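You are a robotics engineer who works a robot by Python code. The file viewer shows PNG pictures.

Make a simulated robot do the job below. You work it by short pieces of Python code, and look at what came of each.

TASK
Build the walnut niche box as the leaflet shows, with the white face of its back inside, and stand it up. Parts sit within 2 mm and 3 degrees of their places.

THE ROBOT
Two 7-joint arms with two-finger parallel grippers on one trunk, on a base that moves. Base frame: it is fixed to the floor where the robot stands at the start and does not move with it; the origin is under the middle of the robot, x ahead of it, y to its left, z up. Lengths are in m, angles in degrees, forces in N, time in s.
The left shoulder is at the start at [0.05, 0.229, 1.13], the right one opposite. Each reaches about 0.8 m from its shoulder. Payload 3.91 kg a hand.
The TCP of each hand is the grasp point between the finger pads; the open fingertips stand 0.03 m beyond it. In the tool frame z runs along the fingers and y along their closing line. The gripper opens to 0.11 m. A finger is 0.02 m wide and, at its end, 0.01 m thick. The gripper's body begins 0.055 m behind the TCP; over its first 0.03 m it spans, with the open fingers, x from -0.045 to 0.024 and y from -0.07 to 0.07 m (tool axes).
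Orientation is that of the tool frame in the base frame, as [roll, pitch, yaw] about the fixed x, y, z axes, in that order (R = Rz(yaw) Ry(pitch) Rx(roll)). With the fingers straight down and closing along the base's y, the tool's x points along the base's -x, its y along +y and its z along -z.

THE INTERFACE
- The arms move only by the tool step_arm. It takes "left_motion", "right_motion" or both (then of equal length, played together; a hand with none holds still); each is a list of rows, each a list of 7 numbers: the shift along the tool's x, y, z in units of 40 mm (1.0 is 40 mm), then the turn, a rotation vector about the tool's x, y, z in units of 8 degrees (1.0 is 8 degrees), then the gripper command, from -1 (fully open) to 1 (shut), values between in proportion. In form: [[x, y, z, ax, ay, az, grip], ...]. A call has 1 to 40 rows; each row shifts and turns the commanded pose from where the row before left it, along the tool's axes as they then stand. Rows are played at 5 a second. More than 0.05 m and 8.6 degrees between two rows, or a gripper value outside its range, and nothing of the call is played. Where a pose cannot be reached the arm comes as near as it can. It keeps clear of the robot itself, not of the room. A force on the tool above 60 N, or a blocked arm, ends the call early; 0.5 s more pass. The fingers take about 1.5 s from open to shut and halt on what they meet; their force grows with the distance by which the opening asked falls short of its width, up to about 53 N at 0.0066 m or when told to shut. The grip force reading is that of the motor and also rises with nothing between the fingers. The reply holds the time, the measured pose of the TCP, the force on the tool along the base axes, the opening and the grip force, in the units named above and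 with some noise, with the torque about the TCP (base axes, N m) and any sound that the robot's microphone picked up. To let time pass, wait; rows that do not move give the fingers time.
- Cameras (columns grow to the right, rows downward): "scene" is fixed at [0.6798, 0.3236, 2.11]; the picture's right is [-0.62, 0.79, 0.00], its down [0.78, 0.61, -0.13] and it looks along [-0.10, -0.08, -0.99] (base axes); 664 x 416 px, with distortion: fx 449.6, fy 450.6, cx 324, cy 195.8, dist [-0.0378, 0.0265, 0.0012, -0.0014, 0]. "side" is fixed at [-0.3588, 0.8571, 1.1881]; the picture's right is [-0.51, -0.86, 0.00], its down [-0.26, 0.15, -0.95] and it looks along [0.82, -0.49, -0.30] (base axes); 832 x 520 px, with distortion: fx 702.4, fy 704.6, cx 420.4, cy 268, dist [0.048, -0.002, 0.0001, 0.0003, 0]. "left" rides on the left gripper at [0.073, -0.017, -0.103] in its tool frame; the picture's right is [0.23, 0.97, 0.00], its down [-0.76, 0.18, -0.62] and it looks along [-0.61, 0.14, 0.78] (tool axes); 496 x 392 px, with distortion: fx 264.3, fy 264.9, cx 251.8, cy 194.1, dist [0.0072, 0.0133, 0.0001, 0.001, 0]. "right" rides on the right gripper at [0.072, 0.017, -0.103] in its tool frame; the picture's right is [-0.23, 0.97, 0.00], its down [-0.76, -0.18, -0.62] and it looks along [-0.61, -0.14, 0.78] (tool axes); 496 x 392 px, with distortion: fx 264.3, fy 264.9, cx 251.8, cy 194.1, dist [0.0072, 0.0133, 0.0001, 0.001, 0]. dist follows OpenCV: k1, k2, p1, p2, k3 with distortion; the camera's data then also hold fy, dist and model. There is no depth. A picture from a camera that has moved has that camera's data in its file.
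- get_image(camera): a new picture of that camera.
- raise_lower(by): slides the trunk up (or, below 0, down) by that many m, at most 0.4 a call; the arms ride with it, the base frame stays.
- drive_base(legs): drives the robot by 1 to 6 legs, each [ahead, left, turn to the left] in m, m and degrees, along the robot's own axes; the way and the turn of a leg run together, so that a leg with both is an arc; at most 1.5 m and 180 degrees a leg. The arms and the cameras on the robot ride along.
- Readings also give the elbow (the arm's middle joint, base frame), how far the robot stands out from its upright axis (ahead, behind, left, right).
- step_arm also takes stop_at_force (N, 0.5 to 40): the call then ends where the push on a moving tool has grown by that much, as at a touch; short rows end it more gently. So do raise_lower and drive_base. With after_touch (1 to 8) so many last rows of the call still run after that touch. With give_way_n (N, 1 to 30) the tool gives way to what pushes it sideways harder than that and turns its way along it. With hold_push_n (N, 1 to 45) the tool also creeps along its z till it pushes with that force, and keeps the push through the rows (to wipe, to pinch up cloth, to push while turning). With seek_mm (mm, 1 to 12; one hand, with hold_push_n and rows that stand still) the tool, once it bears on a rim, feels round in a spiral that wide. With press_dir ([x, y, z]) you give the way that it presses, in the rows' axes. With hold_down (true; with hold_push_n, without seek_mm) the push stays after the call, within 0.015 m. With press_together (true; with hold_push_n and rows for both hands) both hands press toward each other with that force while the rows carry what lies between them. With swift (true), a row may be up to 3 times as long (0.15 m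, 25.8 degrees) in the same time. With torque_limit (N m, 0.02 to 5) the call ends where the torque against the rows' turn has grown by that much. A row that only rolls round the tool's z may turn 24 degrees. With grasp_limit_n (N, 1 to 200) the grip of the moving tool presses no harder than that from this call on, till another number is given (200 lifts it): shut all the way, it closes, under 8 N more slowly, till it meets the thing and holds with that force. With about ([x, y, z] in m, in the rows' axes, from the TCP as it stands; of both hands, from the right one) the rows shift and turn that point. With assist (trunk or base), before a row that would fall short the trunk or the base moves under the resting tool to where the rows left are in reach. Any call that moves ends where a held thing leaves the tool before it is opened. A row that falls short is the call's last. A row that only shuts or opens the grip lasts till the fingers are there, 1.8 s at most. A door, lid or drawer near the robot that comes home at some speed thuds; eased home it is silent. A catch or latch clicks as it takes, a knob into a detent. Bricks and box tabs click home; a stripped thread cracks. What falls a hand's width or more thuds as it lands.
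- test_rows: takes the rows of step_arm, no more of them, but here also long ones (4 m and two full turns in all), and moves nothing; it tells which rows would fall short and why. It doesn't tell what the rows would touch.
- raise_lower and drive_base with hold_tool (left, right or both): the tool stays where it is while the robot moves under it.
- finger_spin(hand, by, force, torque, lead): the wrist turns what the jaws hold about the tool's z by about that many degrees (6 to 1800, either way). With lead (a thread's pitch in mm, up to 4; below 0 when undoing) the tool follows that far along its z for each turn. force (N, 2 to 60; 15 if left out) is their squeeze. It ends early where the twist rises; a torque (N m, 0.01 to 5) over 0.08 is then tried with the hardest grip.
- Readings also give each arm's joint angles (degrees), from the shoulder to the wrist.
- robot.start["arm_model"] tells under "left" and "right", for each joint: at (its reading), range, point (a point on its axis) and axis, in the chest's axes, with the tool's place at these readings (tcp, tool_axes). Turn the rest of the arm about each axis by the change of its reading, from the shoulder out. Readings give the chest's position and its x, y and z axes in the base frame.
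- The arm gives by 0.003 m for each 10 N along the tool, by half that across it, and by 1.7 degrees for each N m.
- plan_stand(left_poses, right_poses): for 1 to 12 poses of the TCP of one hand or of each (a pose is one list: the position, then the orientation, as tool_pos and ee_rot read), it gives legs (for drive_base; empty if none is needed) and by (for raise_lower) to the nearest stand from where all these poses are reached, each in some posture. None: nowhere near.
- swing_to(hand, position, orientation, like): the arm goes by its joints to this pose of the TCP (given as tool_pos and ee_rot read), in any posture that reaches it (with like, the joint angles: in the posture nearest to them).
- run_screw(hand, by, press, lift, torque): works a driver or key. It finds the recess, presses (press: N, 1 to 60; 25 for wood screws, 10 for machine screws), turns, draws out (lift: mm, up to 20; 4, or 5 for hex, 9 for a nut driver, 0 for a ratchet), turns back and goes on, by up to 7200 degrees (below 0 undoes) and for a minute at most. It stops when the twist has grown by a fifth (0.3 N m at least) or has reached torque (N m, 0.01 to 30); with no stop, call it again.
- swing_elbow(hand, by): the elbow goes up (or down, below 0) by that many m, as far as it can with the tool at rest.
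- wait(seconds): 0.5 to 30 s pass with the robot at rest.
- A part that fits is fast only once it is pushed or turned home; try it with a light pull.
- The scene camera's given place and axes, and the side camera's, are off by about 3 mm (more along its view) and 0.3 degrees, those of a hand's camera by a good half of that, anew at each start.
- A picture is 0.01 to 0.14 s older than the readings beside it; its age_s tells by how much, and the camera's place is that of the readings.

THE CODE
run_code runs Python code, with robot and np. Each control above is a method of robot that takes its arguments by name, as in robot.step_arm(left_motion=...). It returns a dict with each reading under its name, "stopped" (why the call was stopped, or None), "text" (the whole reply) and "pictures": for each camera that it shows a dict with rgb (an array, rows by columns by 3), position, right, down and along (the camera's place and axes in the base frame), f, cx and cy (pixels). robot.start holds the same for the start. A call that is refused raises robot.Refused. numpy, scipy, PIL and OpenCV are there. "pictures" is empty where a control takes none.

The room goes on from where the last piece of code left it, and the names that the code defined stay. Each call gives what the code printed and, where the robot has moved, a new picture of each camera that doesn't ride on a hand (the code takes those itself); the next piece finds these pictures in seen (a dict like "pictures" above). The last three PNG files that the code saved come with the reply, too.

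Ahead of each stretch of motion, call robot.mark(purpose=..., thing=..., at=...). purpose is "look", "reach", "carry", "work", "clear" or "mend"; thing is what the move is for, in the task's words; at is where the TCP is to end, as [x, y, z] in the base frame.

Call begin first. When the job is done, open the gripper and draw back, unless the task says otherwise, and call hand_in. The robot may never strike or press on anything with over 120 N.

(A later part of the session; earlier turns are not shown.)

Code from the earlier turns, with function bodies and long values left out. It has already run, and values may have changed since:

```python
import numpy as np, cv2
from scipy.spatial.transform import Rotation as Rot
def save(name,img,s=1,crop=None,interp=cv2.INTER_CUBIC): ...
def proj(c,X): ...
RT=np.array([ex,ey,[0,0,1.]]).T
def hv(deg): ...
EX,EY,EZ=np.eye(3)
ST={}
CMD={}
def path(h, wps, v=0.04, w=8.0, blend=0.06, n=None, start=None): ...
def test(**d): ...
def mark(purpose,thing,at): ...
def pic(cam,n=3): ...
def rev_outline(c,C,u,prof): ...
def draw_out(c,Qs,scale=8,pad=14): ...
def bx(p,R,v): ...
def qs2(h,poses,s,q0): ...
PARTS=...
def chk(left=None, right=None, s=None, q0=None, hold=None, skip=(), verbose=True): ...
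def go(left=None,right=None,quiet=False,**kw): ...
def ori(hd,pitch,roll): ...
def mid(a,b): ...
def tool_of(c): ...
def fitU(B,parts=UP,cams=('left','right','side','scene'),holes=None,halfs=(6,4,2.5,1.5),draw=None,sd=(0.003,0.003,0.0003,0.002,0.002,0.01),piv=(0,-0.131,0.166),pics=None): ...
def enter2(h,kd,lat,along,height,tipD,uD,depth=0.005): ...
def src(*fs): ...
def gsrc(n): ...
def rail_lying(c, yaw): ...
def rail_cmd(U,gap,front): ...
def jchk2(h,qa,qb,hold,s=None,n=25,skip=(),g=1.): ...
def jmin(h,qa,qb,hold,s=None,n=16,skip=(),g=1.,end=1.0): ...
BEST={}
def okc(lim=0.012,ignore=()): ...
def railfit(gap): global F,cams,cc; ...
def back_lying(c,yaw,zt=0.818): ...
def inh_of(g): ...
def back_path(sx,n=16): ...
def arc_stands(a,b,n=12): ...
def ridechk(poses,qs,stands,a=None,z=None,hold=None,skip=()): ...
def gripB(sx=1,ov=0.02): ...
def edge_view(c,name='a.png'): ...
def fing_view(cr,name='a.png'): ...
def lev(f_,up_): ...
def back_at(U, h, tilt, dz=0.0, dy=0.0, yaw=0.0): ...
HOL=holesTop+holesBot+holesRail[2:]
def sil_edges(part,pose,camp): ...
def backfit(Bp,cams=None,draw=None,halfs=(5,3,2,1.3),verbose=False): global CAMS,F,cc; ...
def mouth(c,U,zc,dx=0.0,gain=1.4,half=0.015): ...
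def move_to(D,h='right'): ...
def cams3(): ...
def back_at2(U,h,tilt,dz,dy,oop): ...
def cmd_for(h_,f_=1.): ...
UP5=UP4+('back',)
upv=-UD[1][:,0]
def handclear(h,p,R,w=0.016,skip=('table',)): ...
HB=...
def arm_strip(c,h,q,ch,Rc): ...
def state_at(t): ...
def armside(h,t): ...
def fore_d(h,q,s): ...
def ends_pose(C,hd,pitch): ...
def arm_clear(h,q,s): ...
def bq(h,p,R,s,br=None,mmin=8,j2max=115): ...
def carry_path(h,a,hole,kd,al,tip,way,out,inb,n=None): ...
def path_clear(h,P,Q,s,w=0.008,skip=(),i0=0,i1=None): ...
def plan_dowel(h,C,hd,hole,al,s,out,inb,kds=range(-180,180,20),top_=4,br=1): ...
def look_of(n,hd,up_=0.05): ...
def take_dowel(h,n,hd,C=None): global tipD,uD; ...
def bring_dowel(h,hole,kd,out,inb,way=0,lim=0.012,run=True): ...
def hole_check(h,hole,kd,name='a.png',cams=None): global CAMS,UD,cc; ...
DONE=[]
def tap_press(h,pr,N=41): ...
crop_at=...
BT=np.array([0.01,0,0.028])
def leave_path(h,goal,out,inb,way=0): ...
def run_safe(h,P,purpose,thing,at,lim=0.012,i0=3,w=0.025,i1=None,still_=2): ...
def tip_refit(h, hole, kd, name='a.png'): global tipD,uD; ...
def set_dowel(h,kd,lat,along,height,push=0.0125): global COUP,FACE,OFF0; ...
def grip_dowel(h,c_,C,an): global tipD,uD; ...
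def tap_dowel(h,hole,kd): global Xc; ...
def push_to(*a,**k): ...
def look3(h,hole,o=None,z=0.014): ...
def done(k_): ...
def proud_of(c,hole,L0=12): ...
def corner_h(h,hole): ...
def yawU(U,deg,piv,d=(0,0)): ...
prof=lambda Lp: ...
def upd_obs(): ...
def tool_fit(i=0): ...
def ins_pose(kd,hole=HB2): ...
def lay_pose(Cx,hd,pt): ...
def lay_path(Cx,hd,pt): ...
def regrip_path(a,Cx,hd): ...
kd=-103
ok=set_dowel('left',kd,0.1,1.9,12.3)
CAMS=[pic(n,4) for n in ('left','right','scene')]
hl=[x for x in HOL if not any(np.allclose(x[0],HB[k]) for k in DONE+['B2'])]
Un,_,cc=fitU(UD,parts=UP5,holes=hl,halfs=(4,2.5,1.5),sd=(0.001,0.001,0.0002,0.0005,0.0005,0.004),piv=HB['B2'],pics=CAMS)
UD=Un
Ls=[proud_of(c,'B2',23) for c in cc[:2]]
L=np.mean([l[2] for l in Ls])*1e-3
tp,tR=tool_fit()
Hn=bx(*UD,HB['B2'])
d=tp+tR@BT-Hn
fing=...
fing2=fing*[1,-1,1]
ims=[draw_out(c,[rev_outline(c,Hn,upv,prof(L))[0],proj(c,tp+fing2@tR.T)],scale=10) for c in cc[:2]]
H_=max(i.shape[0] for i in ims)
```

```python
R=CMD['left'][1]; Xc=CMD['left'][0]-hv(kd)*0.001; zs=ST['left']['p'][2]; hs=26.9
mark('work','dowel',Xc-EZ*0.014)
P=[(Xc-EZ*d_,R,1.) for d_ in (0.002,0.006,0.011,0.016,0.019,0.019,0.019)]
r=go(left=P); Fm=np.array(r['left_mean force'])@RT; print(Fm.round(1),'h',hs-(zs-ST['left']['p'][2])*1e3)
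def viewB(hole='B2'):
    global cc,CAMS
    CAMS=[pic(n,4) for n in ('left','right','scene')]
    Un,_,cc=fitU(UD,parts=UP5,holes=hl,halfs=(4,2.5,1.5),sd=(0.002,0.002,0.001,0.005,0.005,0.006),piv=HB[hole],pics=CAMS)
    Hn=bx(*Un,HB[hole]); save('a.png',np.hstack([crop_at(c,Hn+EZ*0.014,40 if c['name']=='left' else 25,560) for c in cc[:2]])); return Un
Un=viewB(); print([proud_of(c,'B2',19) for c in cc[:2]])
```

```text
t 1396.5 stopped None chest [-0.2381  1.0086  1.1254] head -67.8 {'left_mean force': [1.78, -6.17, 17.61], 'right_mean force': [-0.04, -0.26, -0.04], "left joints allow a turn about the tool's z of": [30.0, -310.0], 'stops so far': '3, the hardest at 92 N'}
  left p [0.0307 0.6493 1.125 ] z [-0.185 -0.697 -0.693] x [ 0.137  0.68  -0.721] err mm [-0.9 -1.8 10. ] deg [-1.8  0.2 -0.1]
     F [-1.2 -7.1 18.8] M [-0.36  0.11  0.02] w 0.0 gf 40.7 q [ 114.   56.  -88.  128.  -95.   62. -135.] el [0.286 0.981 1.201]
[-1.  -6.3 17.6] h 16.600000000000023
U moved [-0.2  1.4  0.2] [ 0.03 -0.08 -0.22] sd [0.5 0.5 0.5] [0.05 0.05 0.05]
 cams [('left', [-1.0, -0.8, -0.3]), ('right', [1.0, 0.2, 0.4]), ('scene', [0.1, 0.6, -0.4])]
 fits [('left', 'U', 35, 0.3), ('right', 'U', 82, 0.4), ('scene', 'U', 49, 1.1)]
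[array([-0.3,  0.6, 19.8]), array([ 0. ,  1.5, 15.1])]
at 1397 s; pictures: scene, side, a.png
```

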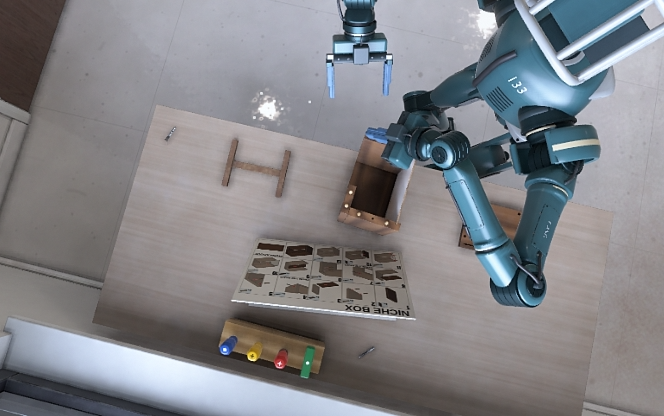

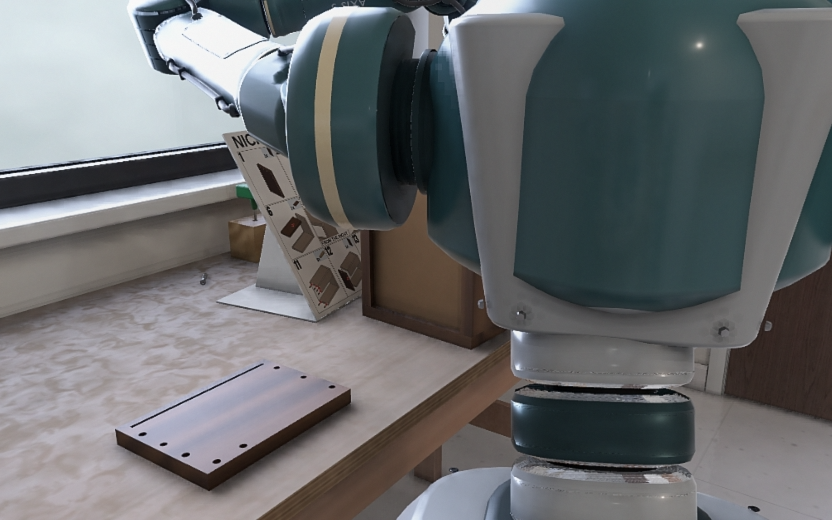

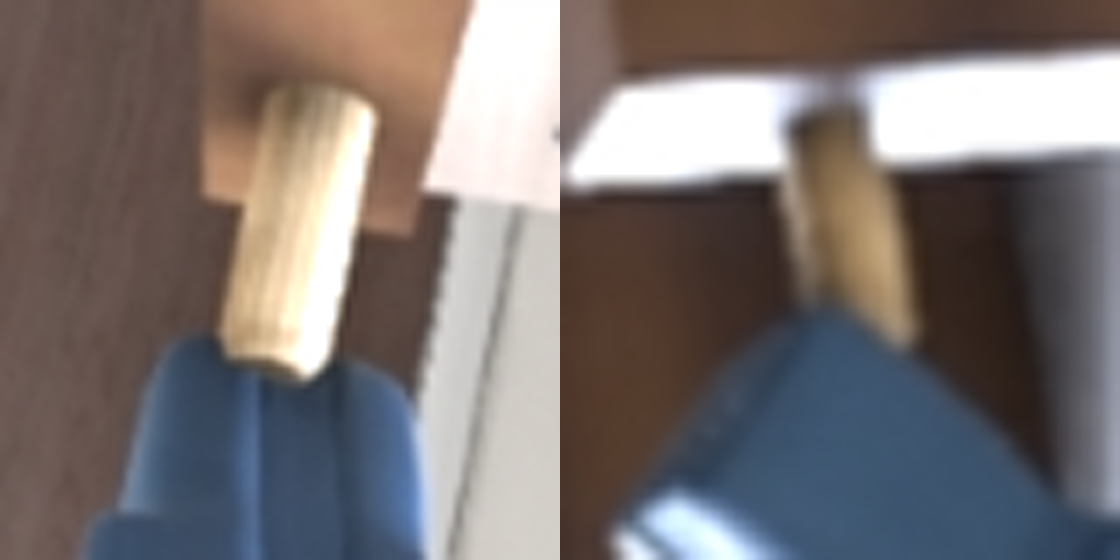

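```python
UD=Un; c0=CMD['left'][0]; X1=Xc-hv(kd)*0.0045-EZ*0.003
mark('mend','dowel',X1)
P=[(c0+(X1-c0)*[f_**2,f_**2,f_],R,1.) for f_ in (0.3,0.6,0.85,1,1,1)]
r=go(left=P); Un=viewB(); Ls=[proud_of(c,'B2',19) for c in cc[:2]]; print(Ls)
UD=Un; tp,tR=tool_fit(); Hn=bx(*UD,HB['B2']); BS=np.array([0.01,0,0.03]); d=tp+tR@BS-Hn; print('sharp corner rel: lat %.1f along %.1f h %.1f'%(d@hv(kd+90)*1e3,d@hv(kd)*1e3,d[2]*1e3))
```

```text
t 1397.9 stopped None chest [-0.2357  1.0103  1.1241] head -67.8 {'left_mean force': [-0.38, -0.1, 0.28], 'right_mean force': [-0.01, 0.19, -0.05], "left joints allow a turn about the tool's z of": [30.0, -310.0], 'stops so far': '3, the hardest at 92 N'}
  left p [0.0321 0.6565 1.1319] z [-0.18  -0.679 -0.711] x [ 0.138  0.699 -0.702] err mm [-0.5  1.1  0.9] deg [-0.3 -0.   0. ]
     F [0.6 0.3 0. ] M [-0.03  0.03 -0.02] w 0.0 gf 40.8 q [ 115.   56.  -87.  127.  -92.   64. -136.] el [0.287 0.983 1.206]
U moved [-1.7  3.1 -0.2] [-0.02  0.05 -0.94] sd [0.5 0.5 0.5] [0.05 0.05 0.05]
 cams [('left', [-0.1, -0.8, 0.2]), ('right', [0.5, 0.1, 0.1]), ('scene', [-0.2, 0.3, -0.3])]
 fits [('left', 'U', 47, 0.5), ('right', 'U', 81, 0.3), ('scene', 'U', 50, 1.0)]
[array([ 0.3,  0.4, 20.8]), array([ 0.3, -0.7, 21.4])]
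sharp corner rel: lat 4.6 along 2.4 h 21.4
at 1398 s; pictures: scene, side, a.png
```

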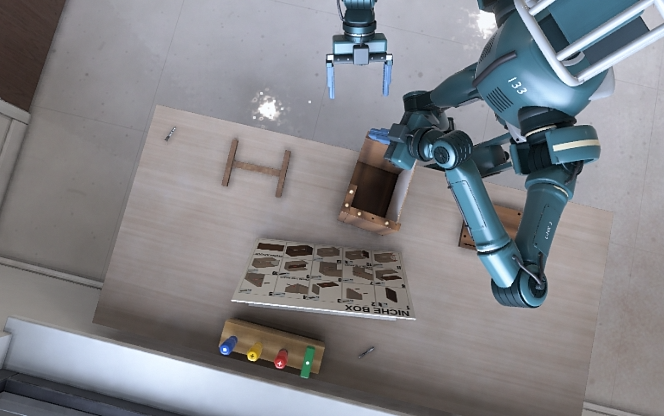

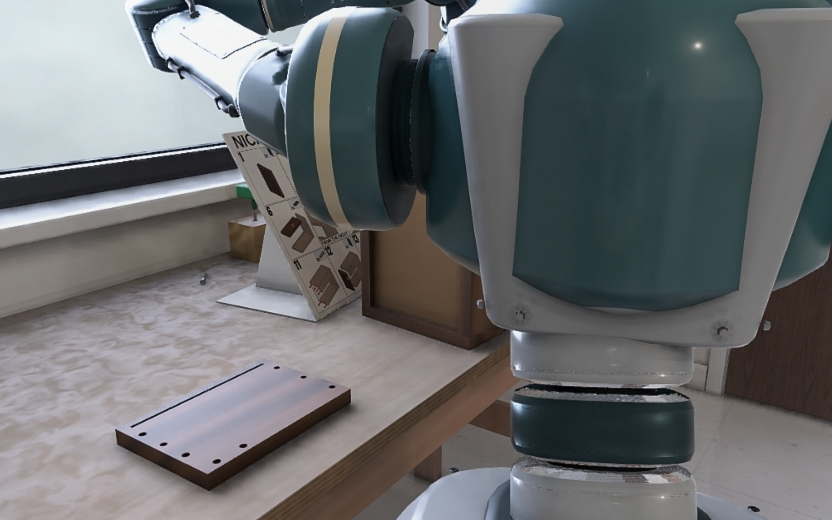

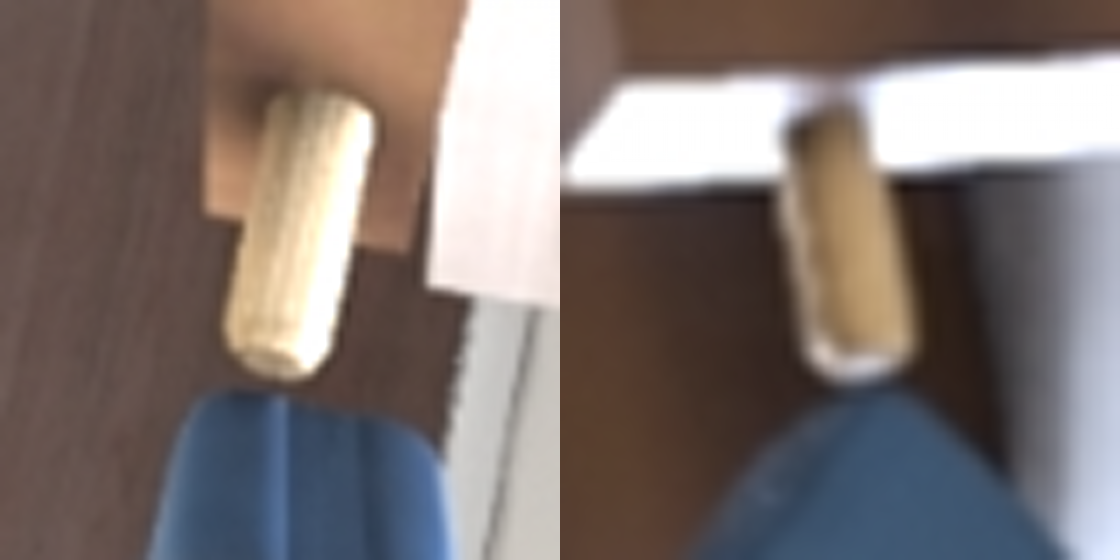

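```python
X2=X1-hv(kd)*0.0034-hv(kd+90)*0.002; zs=ST['left']['p'][2]; hs=21.4
mark('work','dowel',X2-EZ*0.009)
P=[(X1+EZ*0.003,R,1.),(X2+EZ*0.003,R,1.),(X2+EZ*0.002,R,1.)]+[(X2-EZ*d_,R,1.) for d_ in (0.001,0.005,0.01,0.015,0.017,0.017,0.017)]
r=go(left=P); Fm=np.array(r['left_mean force'])@RT; print(Fm.round(1),'h',hs-(zs-ST['left']['p'][2])*1e3)
Un=viewB(); print([proud_of(c,'B2',17) for c in cc[:1]]);  tp,tR=tool_fit(); Hn=bx(*Un,HB['B2']); d=tp+tR@BS-Hn; print('sharp corner rel: lat %.1f along %.1f h %.1f'%(d@hv(kd+90)*1e3,d@hv(kd)*1e3,d[2]*1e3))
```

```text
t 1400.2 stopped None chest [-0.2365  1.0107  1.1245] head -67.8 {'left_mean force': [0.24, 3.19, 17.17], 'right_mean force': [-0.11, -0.07, -0.43], "left joints allow a turn about the tool's z of": [30.0, -300.0], 'stops so far': '3, the hardest at 92 N'}
  left p [0.0327 0.6632 1.1219] z [-0.18  -0.69  -0.702] x [ 0.138  0.688 -0.712] err mm [1.3 3.9 7.9] deg [-1.1 -0.1  0. ]
     F [ 1.5  3.6 11.7] M [-0.15  0.03  0.01] w 0.0 gf 40.7 q [ 114.   57.  -87.  130.  -95.   63. -135.] el [0.292 0.987 1.198]
[ 1.6  2.8 17.2] h 11.39999999999999
U moved [-0.8 -2.5  0.4] [ 0.64 -0.06  0.04] sd [0.5 0.5 0.5] [0.05 0.05 0.05]
 cams [('left', [-0.4, -0.7, -1.0]), ('right', [0.8, 0.7, 0.8]), ('scene', [-0.6, 0.6, -0.2])]
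 fits [('left', 'U', 51, 0.6), ('right', 'U', 85, 0.4), ('scene', 'U', 36, 0.7)]
[array([-0.5, -0.1, 11.6])]
sharp corner rel: lat 2.3 along -6.6 h 12.7
at 1400 s; pictures: scene, side, a.png
```

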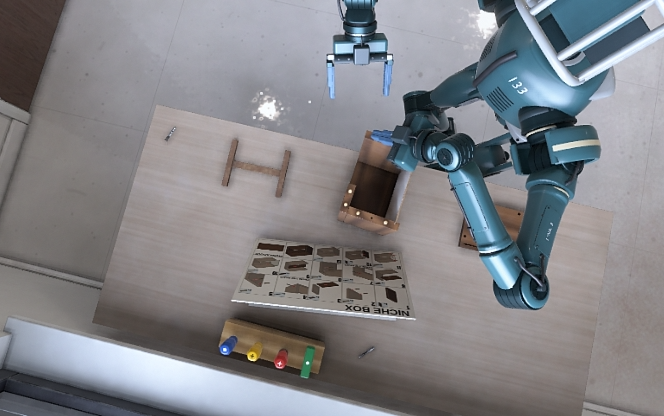

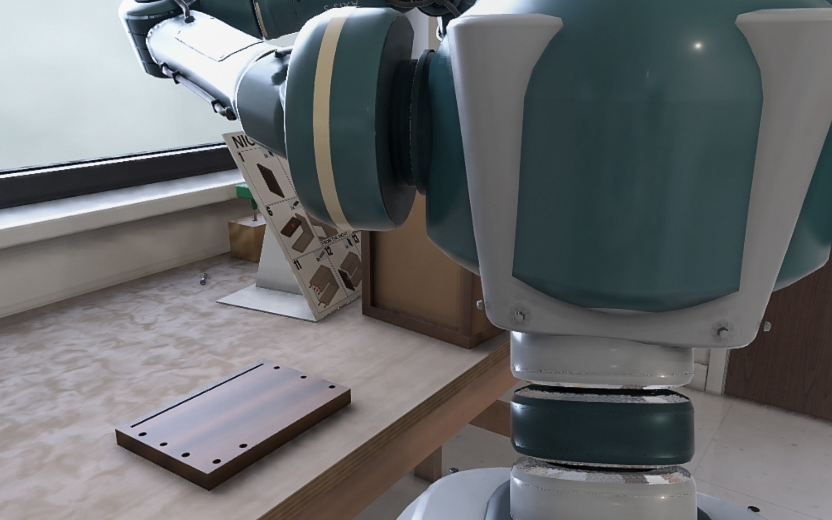

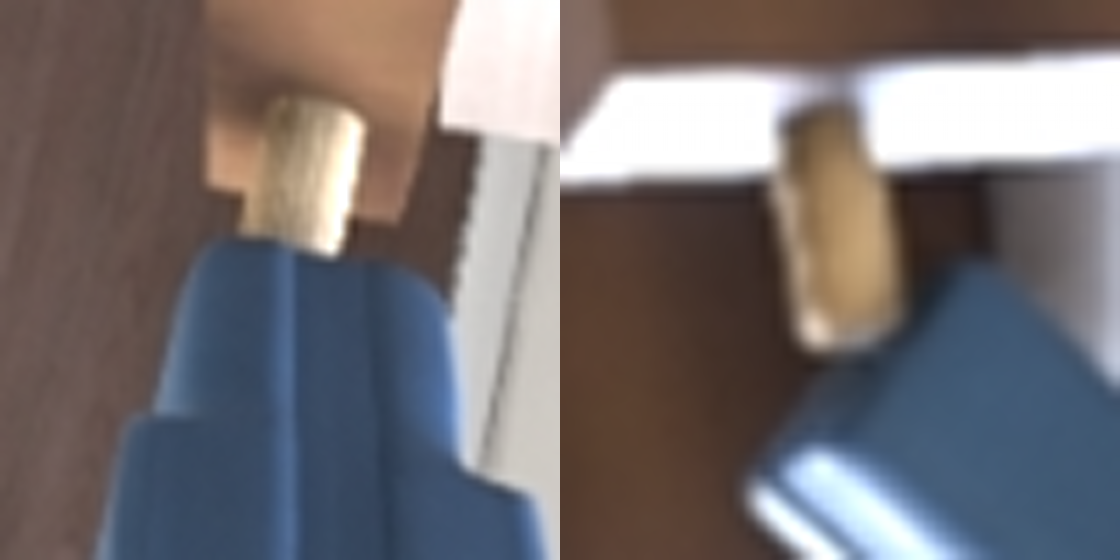

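```python
c0=CMD['left']; hdV=-92; RV=ori(hdV,89,180); cpV=np.array([0,0.0058,0.03])
Hn=bx(*UD,HB['B2']); a=(c0[0]+EZ*0.02,c0[1],1.); g=(Hn+EZ*0.0235-RV@cpV-np.array([0,0.001,0.0005]),RV,1.)
Rm=Rot.from_matrix(np.array([c0[1],RV])).mean().as_matrix()
P=[(c0[0]+EZ*z_,c0[1],1.) for z_ in (0.003,0.007,0.011,0.015)]+[a]+path('left',[((a[0]+g[0])/2+EZ*0.007,Rm,1.),g],start=a)
print([ round((p+R_@BS)[2]-Hn[2],4) for p,R_,_ in P]); r=qs2('left',P,None,ST['left']['q']); print(r['m'],r['q'].round(0)); chk(left=P,verbose=False); print(BEST)
if r['m']>8 and test(left=P):
    mark('mend','dowel',g[0]); r=go(left=P+[P[-1]]*2)
    Un=viewB(); print([proud_of(c,'B2',18) for c in cc[1:2]]); UD=Un; tp,tR=tool_fit(); Hn=bx(*Un,HB['B2']); print('dowel top in tool',(tR.T@(Hn+EZ*0.018-tp)*1e3).round(1),'h',(tp+tR@cpV-Hn)*1e3)
```

```text
[np.float64(0.0069), np.float64(0.0109), np.float64(0.0149), np.float64(0.0189), np.float64(0.0239), np.float64(0.0243), np.float64(0.0255), np.float64(0.0265), np.float64(0.0263), np.float64(0.0249), np.float64(0.0234), np.float64(0.0228)]
16 [ 123.   29.  -97.   93.  -61.   97. -140.]
{'l-arm': (0.069, ('wrist', 'pB1', 0)), 'l-hand': (0.043, ('hand', 'pB1', 0)), 'l-finger': (0.007, ('finger', 'U1', 0)), 'r-arm': (0.2, ('wrist', 'U1', 11)), 'r-hand': (0.169, ('hand', 'U1', 0)), 'r-finger': (0.092, ('finger', 'U1', 0)), 'l-r': (0.038, ('hand', 'hand', 11)), 'info': {'left': [np.float64(9.13681398435023e-09), 15.56209054283454, np.float64(6.530065305793869), np.float64(56.062193371512926)], 'right': [np.float64(8.446171922455629e-10), 35.72390500179675, np.float64(0.4622191554572197), np.float64(28.875969251961823)]}}
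test(12 rows): every row is in reach
t 1403.1 stopped None chest [-0.2364  1.0095  1.1234] head -67.8 {'left_mean force': [-0.03, 0.28, 0.06], 'right_mean force': [0.17, 0.22, -0.05], "left joints allow a turn about the tool's z of": [40.0, -340.0], 'stops so far': '3, the hardest at 92 N'}
  left p [0.0191 0.6482 1.1356] z [ 0.001 -0.021 -1.   ] x [ 0.034  0.999 -0.021] err mm [-0.2  2.   0.9] deg [-0.2 -0.1  0. ]
     F [-0.2  0.1  0. ] M [ 0.03 -0.03 -0.01] w 0.0 gf 40.7 q [ 120.   29.  -93.   94.  -64.   99. -138.] el [0.211 0.877 1.263]
U moved [-0.9 -2.1  0.1] [0.06 0.01 0.65] sd [0.5 0.5 0.5] [0.04 0.04 0.05]
 cams [('left', [-0.3, 1.1, -0.5]), ('right', [0.8, -1.0, 0.7]), ('scene', [-0.6, 0.3, -0.4])]
 fits [('left', 'U', 93, 0.6), ('right', 'U', 86, 0.4), ('scene', 'U', 47, 0.8)]
[array([ 0.6, -1.5, 18.4])]
dowel top in tool [-2.5  5.4 36.3] h [ 0.5439  2.6365 24.1981]
at 1403 s; pictures: scene, side, a.png
```

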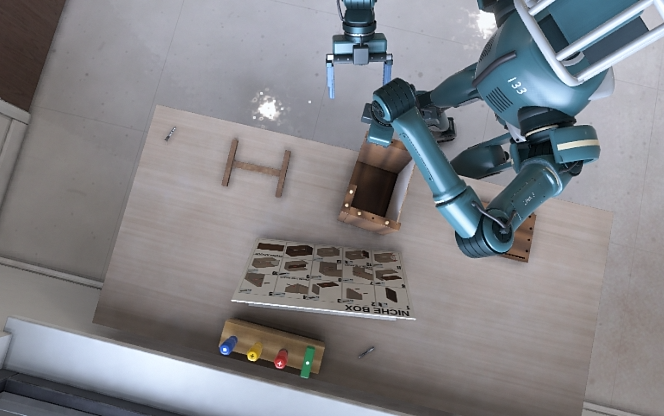

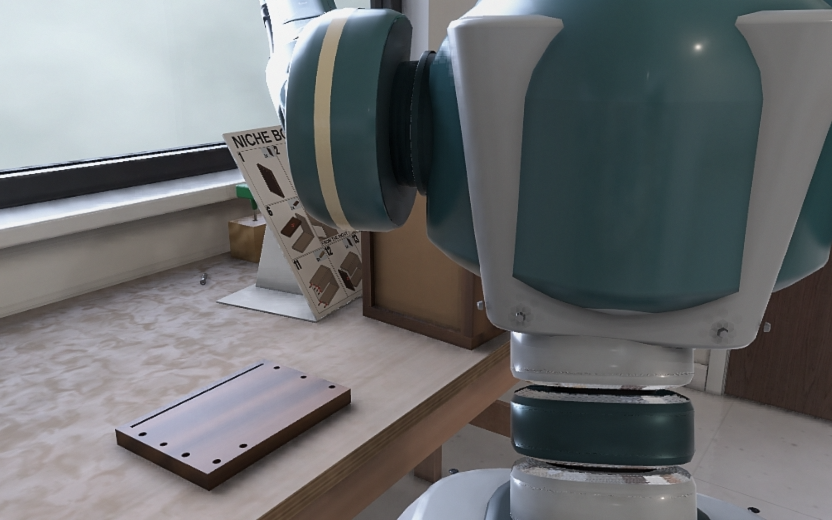

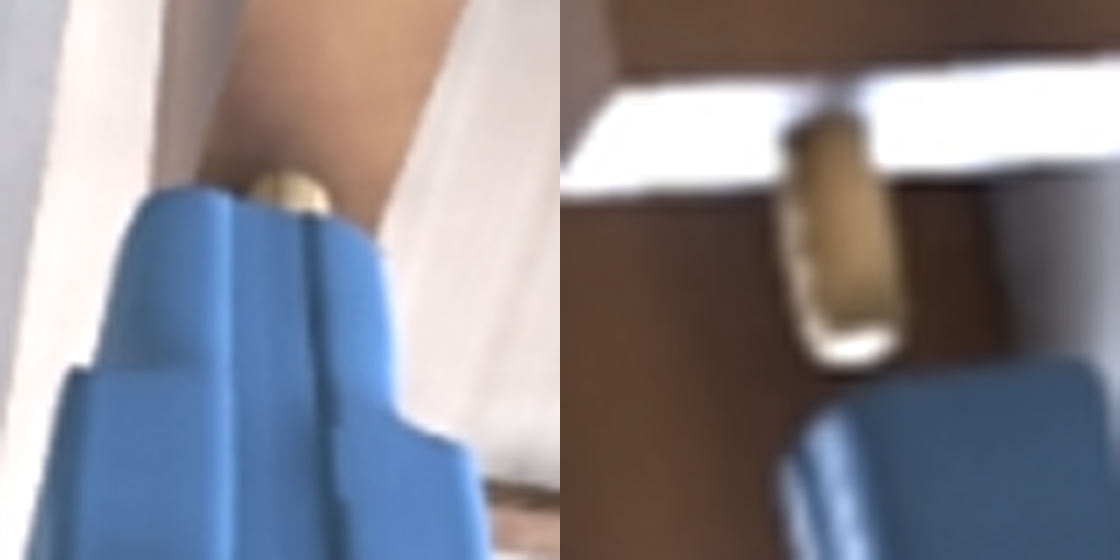

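```python
XV=CMD['left'][0]+RV@np.array([-0.003,-0.0003,0]); zs=ST['left']['p'][2]; hs=24.2
mark('work','dowel',XV-EZ*0.012)
P=[(XV-EZ*d_,RV,1.) for d_ in (0.002,0.005,0.007,0.0095,0.012,0.014,0.016,0.016,0.016)]
r=go(left=P); Fm=np.array(r['left_mean force'])@RT; print(Fm.round(1),'h',hs-(zs-ST['left']['p'][2])*1e3)
Un=viewB(); print([proud_of(c,'B2',16) for c in cc[1:2]]); tp,tR=tool_fit(); Hn=bx(*Un,HB['B2']); print('dowel top in tool',(tR.T@(Hn+EZ*0.016-tp)*1e3).round(1),'h',(tp+tR@cpV-Hn)*1e3)
```

```text
t 1405.0 stopped None chest [-0.2356  1.0093  1.1246] head -67.8 {'left_mean force': [1.18, -0.29, 17.9], 'right_mean force': [-0.09, -0.06, 0.01], "left joints allow a turn about the tool's z of": [40.0, -340.0], 'stops so far': '3, the hardest at 92 N'}
  left p [0.0196 0.6446 1.1275] z [ 0.003 -0.028 -1.   ] x [ 0.033  0.999 -0.028] err mm [0.7 1.4 8.7] deg [-0.6 -0.2  0.1]
     F [ 1.7 -0.6 18.3] M [-0.01 -0.16  0.03] w 0.0 gf 40.8 q [ 119.   29.  -93.   94.  -65.   98. -138.] el [0.213 0.874 1.262]
[ 0.9 -0.8 17.9] h 16.1
U moved [ 0.2 -0.3  0.1] [-0.03 -0.1   0.01] sd [0.5 0.5 0.5] [0.04 0.04 0.05]
 cams [('left', [-0.5, 0.6, -1.2]), ('right', [0.8, -0.6, 1.4]), ('scene', [-0.4, 0.1, -0.4])]
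 fits [('left', 'U', 91, 0.6), ('right', 'U', 85, 0.3), ('scene', 'U', 46, 0.9)]
[array([ 0.5, -0.1, 12.4])]
dowel top in tool [ 0.6  5.4 30.7] h [ 0.3689 -0.5784 16.7553]
at 1405 s; pictures: scene, side, a.png
```

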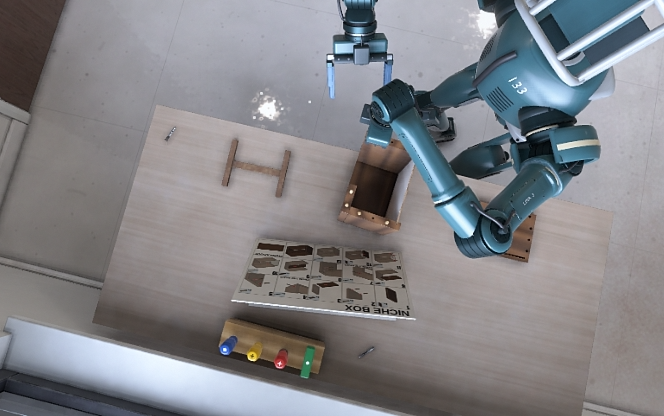

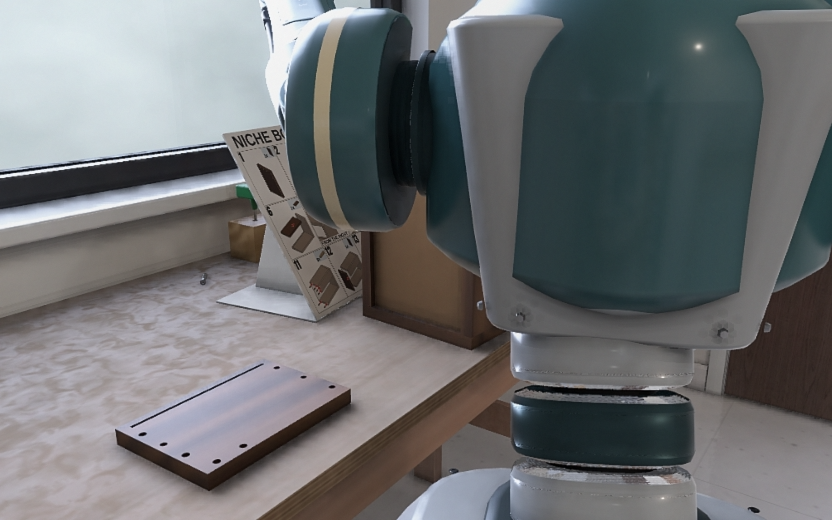

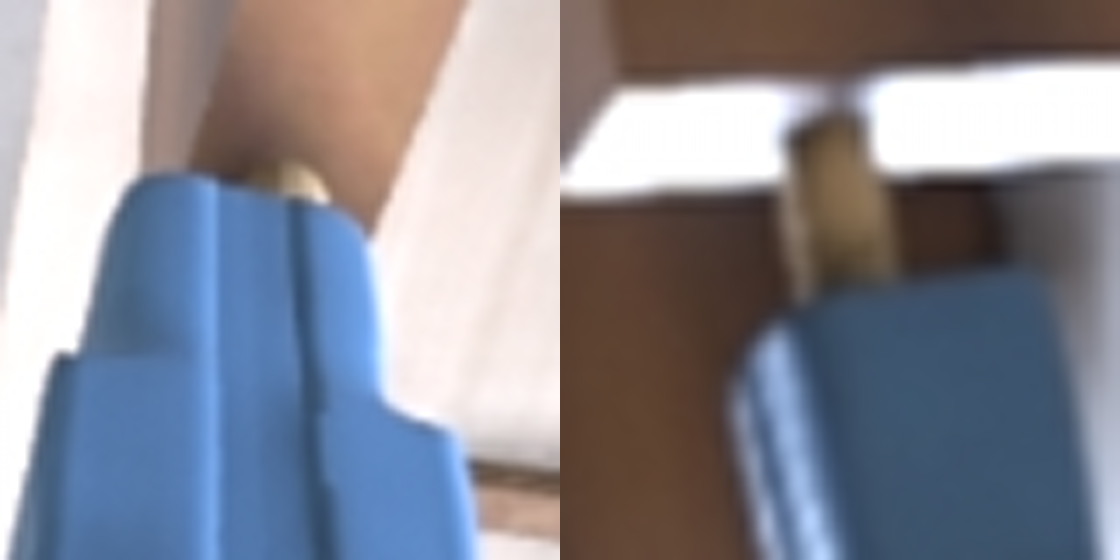

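```python
P=[(XV-EZ*d_+np.array([0.0005,-0.0005,0]),RV,1.) for d_ in list(np.arange(0.018,0.0301,0.002))+[0.030]*2]
r=go(left=P); Fm=np.array(r['left_mean force'])@RT; print(Fm.round(1),'h',hs-(zs-ST['left']['p'][2])*1e3)
Un=viewB(); tp,tR=tool_fit(); Hn=bx(*Un,HB['B2']); print('dowel top in tool',(tR.T@(Hn+EZ*0.013-tp)*1e3).round(1),'h',(tp+tR@cpV-Hn)*1e3)
```

```text
t 1406.9 stopped None chest [-0.2359  1.0121  1.1244] head -67.8 {'left_mean force': [1.22, 1.92, 34.63], 'right_mean force': [-0.08, 0.73, 0.3], "left joints allow a turn about the tool's z of": [40.0, -340.0], 'stops so far': '3, the hardest at 92 N'}
  left p [0.0182 0.6456 1.1255] z [ 0.006 -0.037 -0.999] x [ 0.033  0.999 -0.037] err mm [-1.3  2.9 20.7] deg [-1.1 -0.4  0.1]
     F [ 2.1  1.4 36.1] M [ 0.03 -0.31  0.01] w 0.0 gf 40.9 q [ 119.   29.  -93.   95.  -66.   98. -138.] el [0.211 0.874 1.256]
[ 1.9  1.2 34.6] h 14.100000000000001
U moved [-0.5 -0.4 -0.1] [-0.05 -0.07  0.01] sd [0.5 0.5 0.5] [0.04 0.04 0.04]
 cams [('left', [-0.5, -0.5, -0.6]), ('right', [1.2, 0.5, 0.8]), ('scene', [-1.0, 0.0, -0.3])]
 fits [('left', 'U', 94, 0.6), ('right', 'U', 83, 0.2), ('scene', 'U', 47, 0.7)]
dowel top in tool [ 0.4  5.8 28.9] h [-0.0207 -0.4185 11.9459]
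at 1407 s; pictures: scene, side, a.png
```

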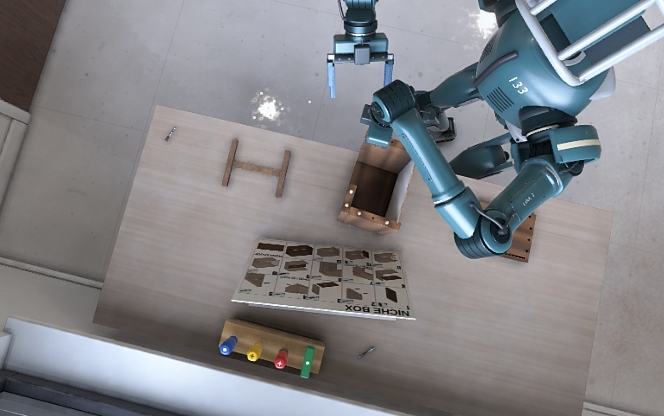

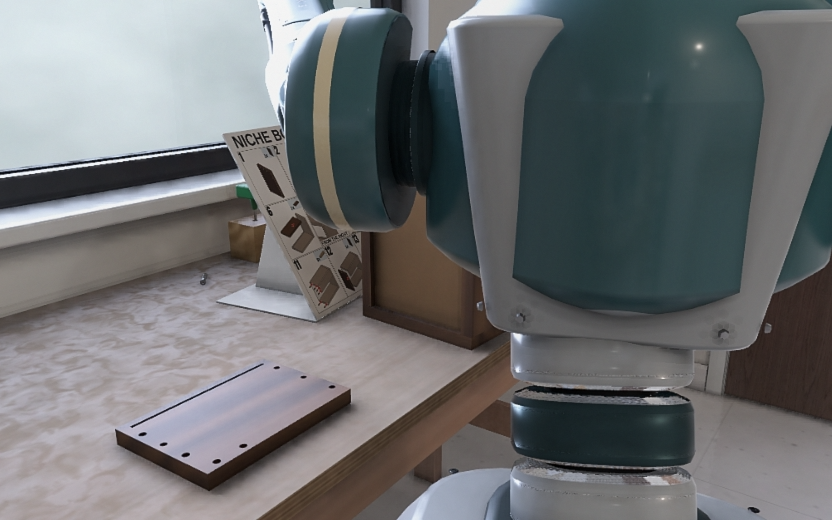

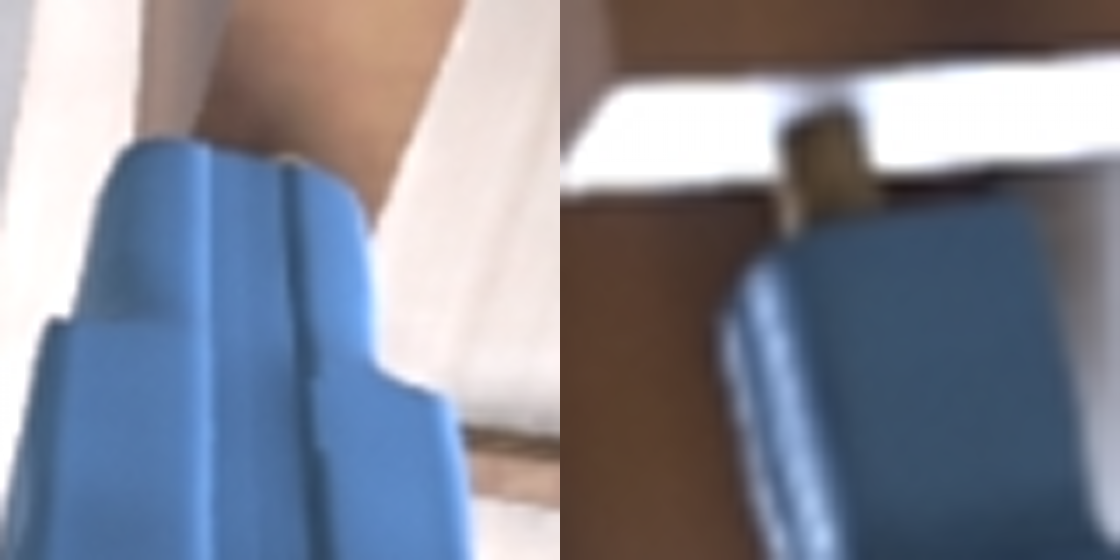

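```python
XE=XV+np.array([0.001,0,0])
P=[(XE-EZ*d_,RV,1.) for d_ in (0.032,0.034,0.0348,0.0348,0.0348)]
r=go(left=P); Fm=np.array(r['left_mean force'])@RT; print(Fm.round(1),'h',hs-(zs-ST['left']['p'][2])*1e3)
if not r['stopped']:
    dB=bx(*UD,HB['B1'])-bx(*UD,HB['B2']); X1=XV+dB-EZ*0.004
    P=[(XV-EZ*0.022,RV,1.),(XV-EZ*0.009,RV,1.),(XV+EZ*0.001+dB*0.05,RV,1.),(XV+EZ*0.004+dB*0.3,RV,1.),(XV+EZ*0.004+dB*0.65,RV,1.),(XV+dB*0.92,RV,1.),(X1,RV,1.)]
    rr=qs2('left',P,None,ST['left']['q']); print(rr['m'])
    if test(left=P):
        mark('work','dowel',X1-EZ*0.008); r=go(left=P+[P[-1]]*2)
        Un=viewB('B1'); UD=Un; print([proud_of(c,'B2',12) for c in cc[1:2]]); tp,tR=tool_fit(); Hn=bx(*Un,HB['B1']); print('dowel top in tool',(tR.T@(Hn+EZ*0.015-tp)*1e3).round(1),'h',(tp+tR@cpV-Hn)*1e3)
        save('b.png',crop_at(cc[1],bx(*UD,HB['B2'])+[0,0.04,0.01],70,840))
```

```text
t 1408.0 stopped None chest [-0.2375  1.0107  1.1249] head -67.8 {'left_mean force': [-0.3, 0.51, 41.16], 'right_mean force': [0.0, 0.06, -0.04], "left joints allow a turn about the tool's z of": [40.0, -340.0], 'stops so far': '3, the hardest at 92 N'}
  left p [0.0185 0.6446 1.1207] z [ 0.004 -0.042 -0.999] x [ 0.036  0.998 -0.042] err mm [-1.4  1.5 20.7] deg [-1.4 -0.2 -0.1]
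     F [-1.2  0.5 41.8] M [ 0.01 -0.27  0.01] w 0.0 gf 40.5 q [ 118.   30.  -93.   95.  -66.   97. -137.] el [0.215 0.871 1.255]
[-0.1  0.6 41.2] h 9.300000000000086
19
test(7 rows): every row is in reach
t 1410.0 stopped None chest [-0.2361  1.009   1.1251] head -67.8 {'left_mean force': [-0.02, 0.17, -0.35], 'right_mean force': [-0.07, 0.21, 0.29], "left joints allow a turn about the tool's z of": [50.0, -330.0], 'stops so far': '3, the hardest at 92 N'}
  left p [0.0277 0.7328 1.1316] z [-0.003 -0.021 -1.   ] x [ 0.036  0.999 -0.021] err mm [1.  2.  0.8] deg [-0.2  0.1 -0.1]
     F [0.4 1.  0.4] M [ 0.03 -0.    0.02] w 0.0 gf 40.1 q [ 123.   41.  -90.  113.  -59.   99. -130.] el [0.246 0.931 1.26 ]
U moved [ 0.5 -0.3 -0.3] [-0.05 -0.07 -0.07] sd [0.5 0.5 0.5] [0.04 0.04 0.04]
 cams [('left', [0.3, 0.6, -0.2]), ('right', [-0.2, -0.4, 0.7]), ('scene', [-0.3, -0.3, -0.5])]
 fits [('left', 'U', 149, 0.4), ('right', 'U', 95, 0.4), ('scene', 'U', 58, 0.8)]
[array([ 0.5,  0.2, 10.8])]
dowel top in tool [ 0.7  5.2 35.1] h [ 0.5733 -0.5629 20.0649]
at 1410 s; pictures: scene, side, a.png, b.png
```

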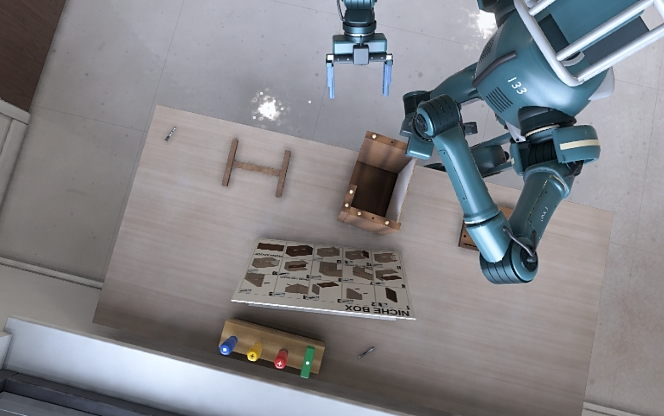

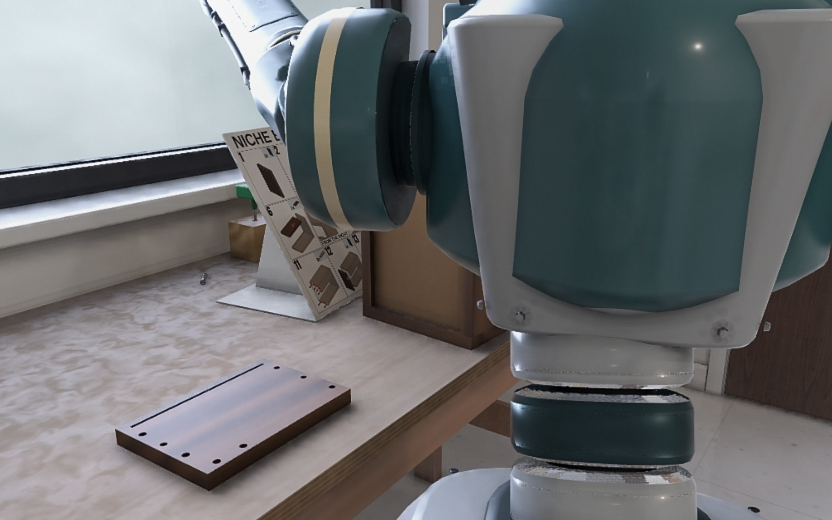

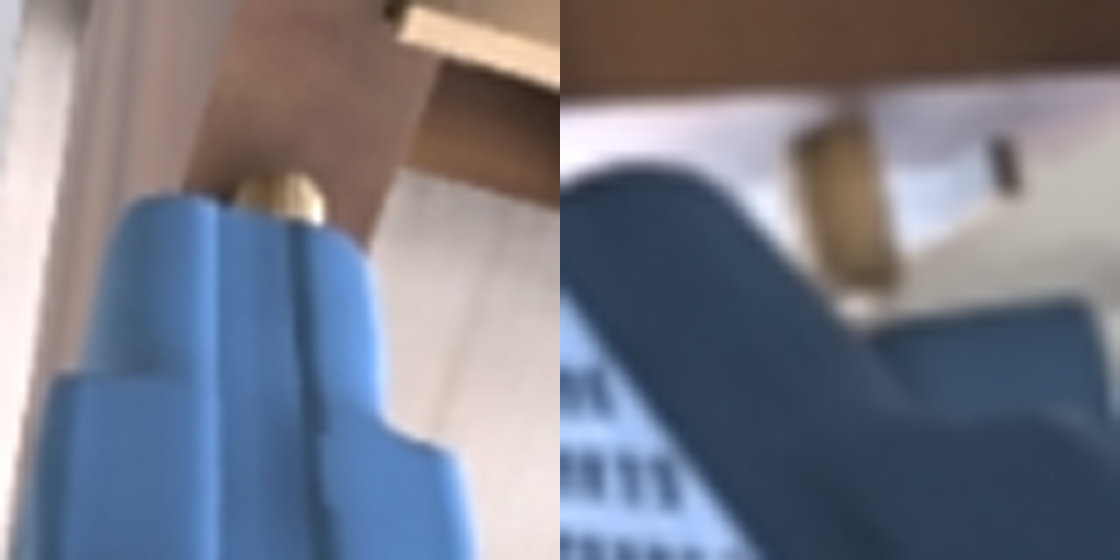

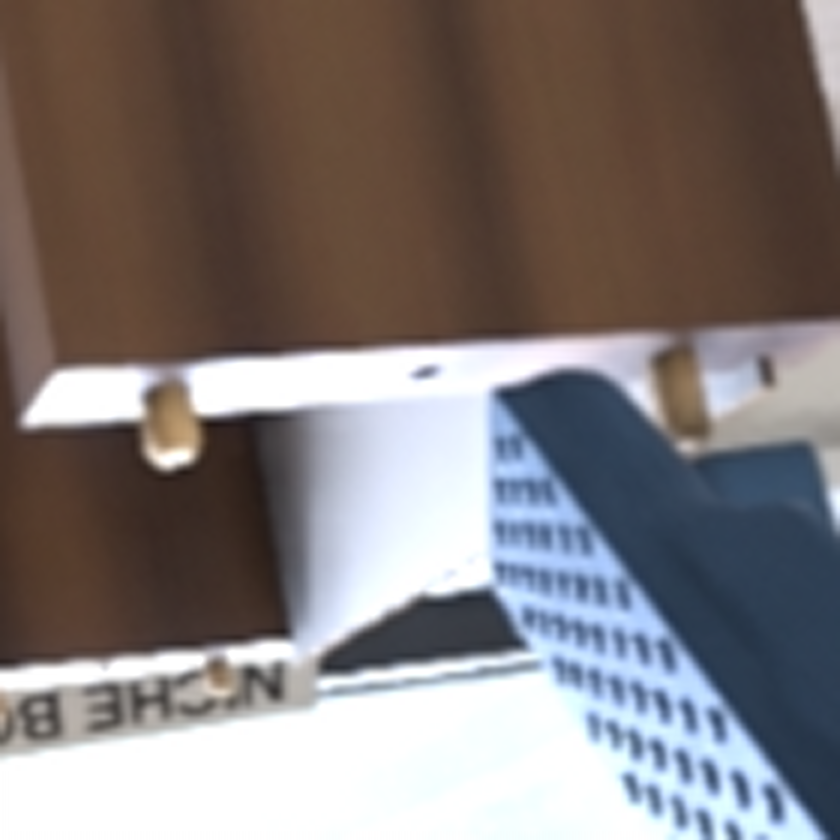

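```python
XV1=CMD['left'][0]+np.array([-0.0005,0,0]); zs=ST['left']['p'][2]; hs=20.1
P=[(XV1-EZ*d_,RV,1.) for d_ in (0.002,0.005,0.0075,0.010,0.0125,0.015,0.0175,0.020,0.020,0.020)]
r=go(left=P,quiet=True); Fm=np.array(r['left_mean force'])@RT; print(Fm.round(1),'h',hs-(zs-ST['left']['p'][2])*1e3,r['stopped'])
if not r['stopped'] and np.linalg.norm(Fm[:2])<5:
    dz=(39.5-Fm[2])*0.00085; dxy=np.r_[Fm[:2]*0.0004,0]; n=int(np.ceil(dz/0.002))
    P=[(XV1-EZ*(0.020+dz*f_)+dxy*f_,RV,1.) for f_ in list(np.linspace(0,1,n+1)[1:])+[1,1]]
    r=go(left=P); Fm=np.array(r['left_mean force'])@RT; print(dz,Fm.round(1),'h',hs-(zs-ST['left']['p'][2])*1e3)
Un=viewB('B1'); tp,tR=tool_fit(); Hn=bx(*Un,HB['B1']); print('h',(tp+tR@cpV-Hn)*1e3)
```

```text
[ 4.   6.9 34.6] h 13.70000000000004 stopped in row 10 (left hand): the force on the tool passed its limit at 93 N (the readings are from after the stop); the commanded pose is now the measured one
U moved [-1.4 -0.7  0.2] [0.01 0.01 0.88] sd [0.5 0.5 0.5] [0.04 0.04 0.04]
 cams [('left', [-0.7, 0.0, -0.3]), ('right', [0.8, -0.1, 0.5]), ('scene', [0.2, 0.3, -0.5])]
 fits [('left', 'U', 150, 0.5), ('right', 'U', 95, 0.4), ('scene', 'U', 58, 0.9)]
h [ 3.4418 -0.2328 13.5897]
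at 1412 s; hardest force stop 93 N; pictures: scene, side, a.png
```

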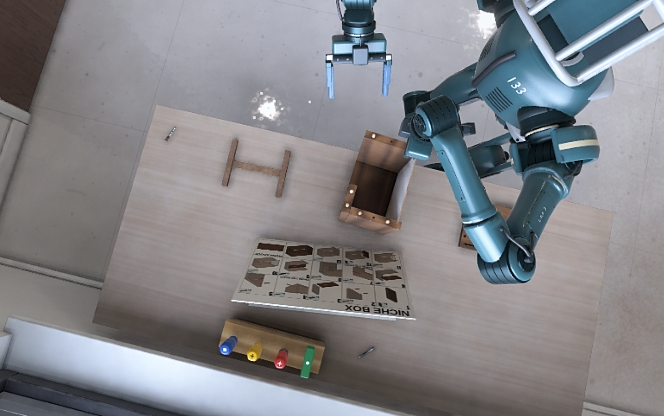

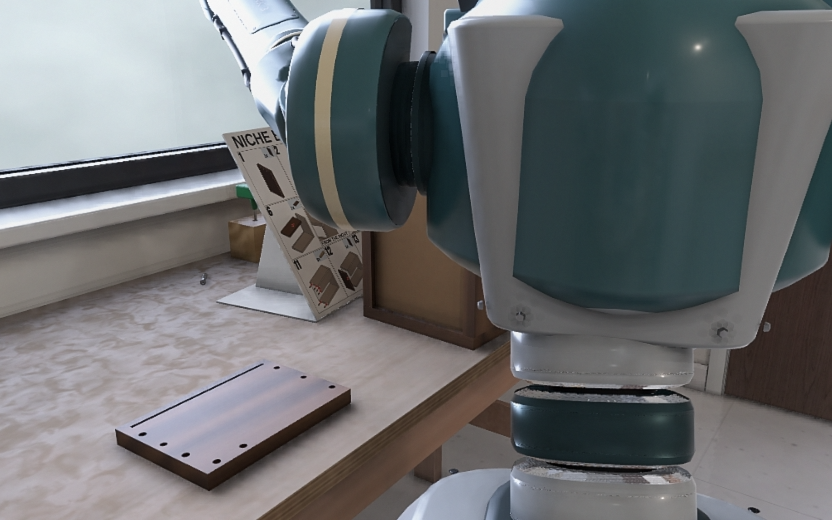

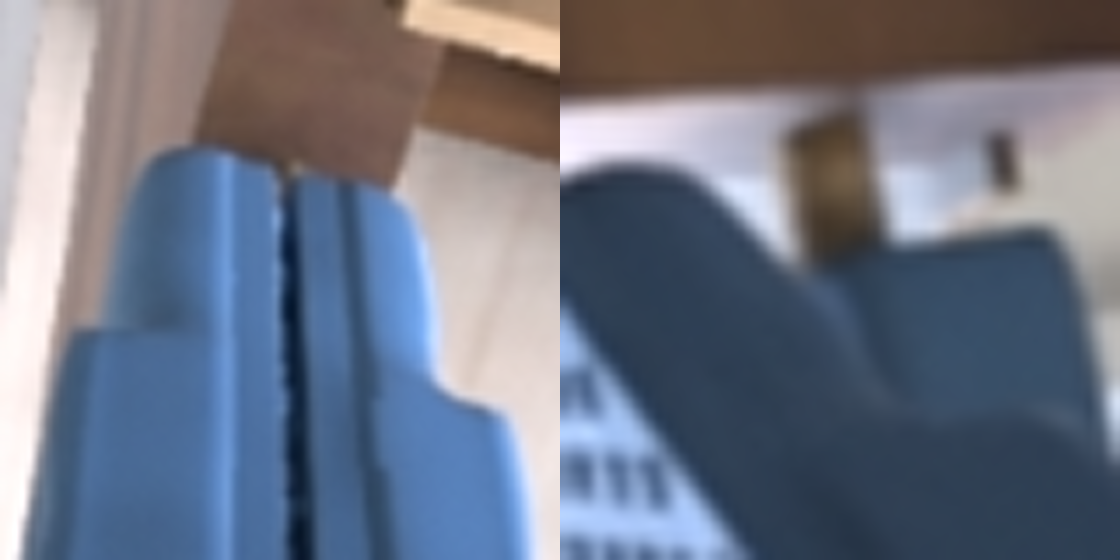

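```python
UD=Un; done('B2'); upd_obs(); print(UD)
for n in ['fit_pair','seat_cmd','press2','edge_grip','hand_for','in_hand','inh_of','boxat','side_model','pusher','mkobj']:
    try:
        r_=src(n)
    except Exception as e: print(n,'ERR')
print(PARTS['left'])
```

```text
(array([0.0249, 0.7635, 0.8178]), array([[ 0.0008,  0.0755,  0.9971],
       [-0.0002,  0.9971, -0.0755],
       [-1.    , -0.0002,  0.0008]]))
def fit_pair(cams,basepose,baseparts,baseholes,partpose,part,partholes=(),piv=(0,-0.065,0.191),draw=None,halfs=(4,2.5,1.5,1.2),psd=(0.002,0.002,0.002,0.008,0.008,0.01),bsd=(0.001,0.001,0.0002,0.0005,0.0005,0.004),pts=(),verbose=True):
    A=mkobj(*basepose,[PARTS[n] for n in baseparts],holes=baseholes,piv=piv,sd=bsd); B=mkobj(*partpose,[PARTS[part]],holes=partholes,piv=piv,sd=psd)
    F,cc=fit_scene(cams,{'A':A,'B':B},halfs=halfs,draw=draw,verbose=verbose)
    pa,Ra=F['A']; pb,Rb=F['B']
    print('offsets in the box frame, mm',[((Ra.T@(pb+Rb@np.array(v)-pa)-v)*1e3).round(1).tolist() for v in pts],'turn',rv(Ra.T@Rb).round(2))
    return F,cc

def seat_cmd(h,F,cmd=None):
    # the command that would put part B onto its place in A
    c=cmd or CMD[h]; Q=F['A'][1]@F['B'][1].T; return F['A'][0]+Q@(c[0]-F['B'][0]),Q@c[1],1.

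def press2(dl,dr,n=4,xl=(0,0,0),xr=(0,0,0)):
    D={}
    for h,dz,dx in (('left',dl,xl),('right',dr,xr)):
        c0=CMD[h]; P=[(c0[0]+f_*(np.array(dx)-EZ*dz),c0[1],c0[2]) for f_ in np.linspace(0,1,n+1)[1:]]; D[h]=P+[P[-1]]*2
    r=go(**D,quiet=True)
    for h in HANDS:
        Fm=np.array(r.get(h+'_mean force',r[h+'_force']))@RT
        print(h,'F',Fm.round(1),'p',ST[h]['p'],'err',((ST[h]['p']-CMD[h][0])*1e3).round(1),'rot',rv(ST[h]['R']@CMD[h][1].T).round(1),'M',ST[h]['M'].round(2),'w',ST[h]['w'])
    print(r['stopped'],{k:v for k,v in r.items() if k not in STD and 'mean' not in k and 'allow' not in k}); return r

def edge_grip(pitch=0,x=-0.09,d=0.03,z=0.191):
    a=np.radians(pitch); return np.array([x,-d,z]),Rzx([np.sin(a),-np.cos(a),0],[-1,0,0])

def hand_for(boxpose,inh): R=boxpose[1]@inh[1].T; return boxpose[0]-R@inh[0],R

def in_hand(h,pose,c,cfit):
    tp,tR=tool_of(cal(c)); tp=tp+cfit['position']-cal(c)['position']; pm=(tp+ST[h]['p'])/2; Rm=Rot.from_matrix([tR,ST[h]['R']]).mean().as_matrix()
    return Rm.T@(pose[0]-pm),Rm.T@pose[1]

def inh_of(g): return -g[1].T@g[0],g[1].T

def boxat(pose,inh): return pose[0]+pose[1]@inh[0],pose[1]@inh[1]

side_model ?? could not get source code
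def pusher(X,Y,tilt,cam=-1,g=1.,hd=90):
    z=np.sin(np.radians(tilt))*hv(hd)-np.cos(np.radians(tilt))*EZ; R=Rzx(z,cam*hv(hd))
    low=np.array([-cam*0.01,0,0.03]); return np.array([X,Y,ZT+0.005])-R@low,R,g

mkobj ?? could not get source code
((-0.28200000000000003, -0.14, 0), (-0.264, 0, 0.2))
at 1412 s; pictures: none, as the robot has not moved
```

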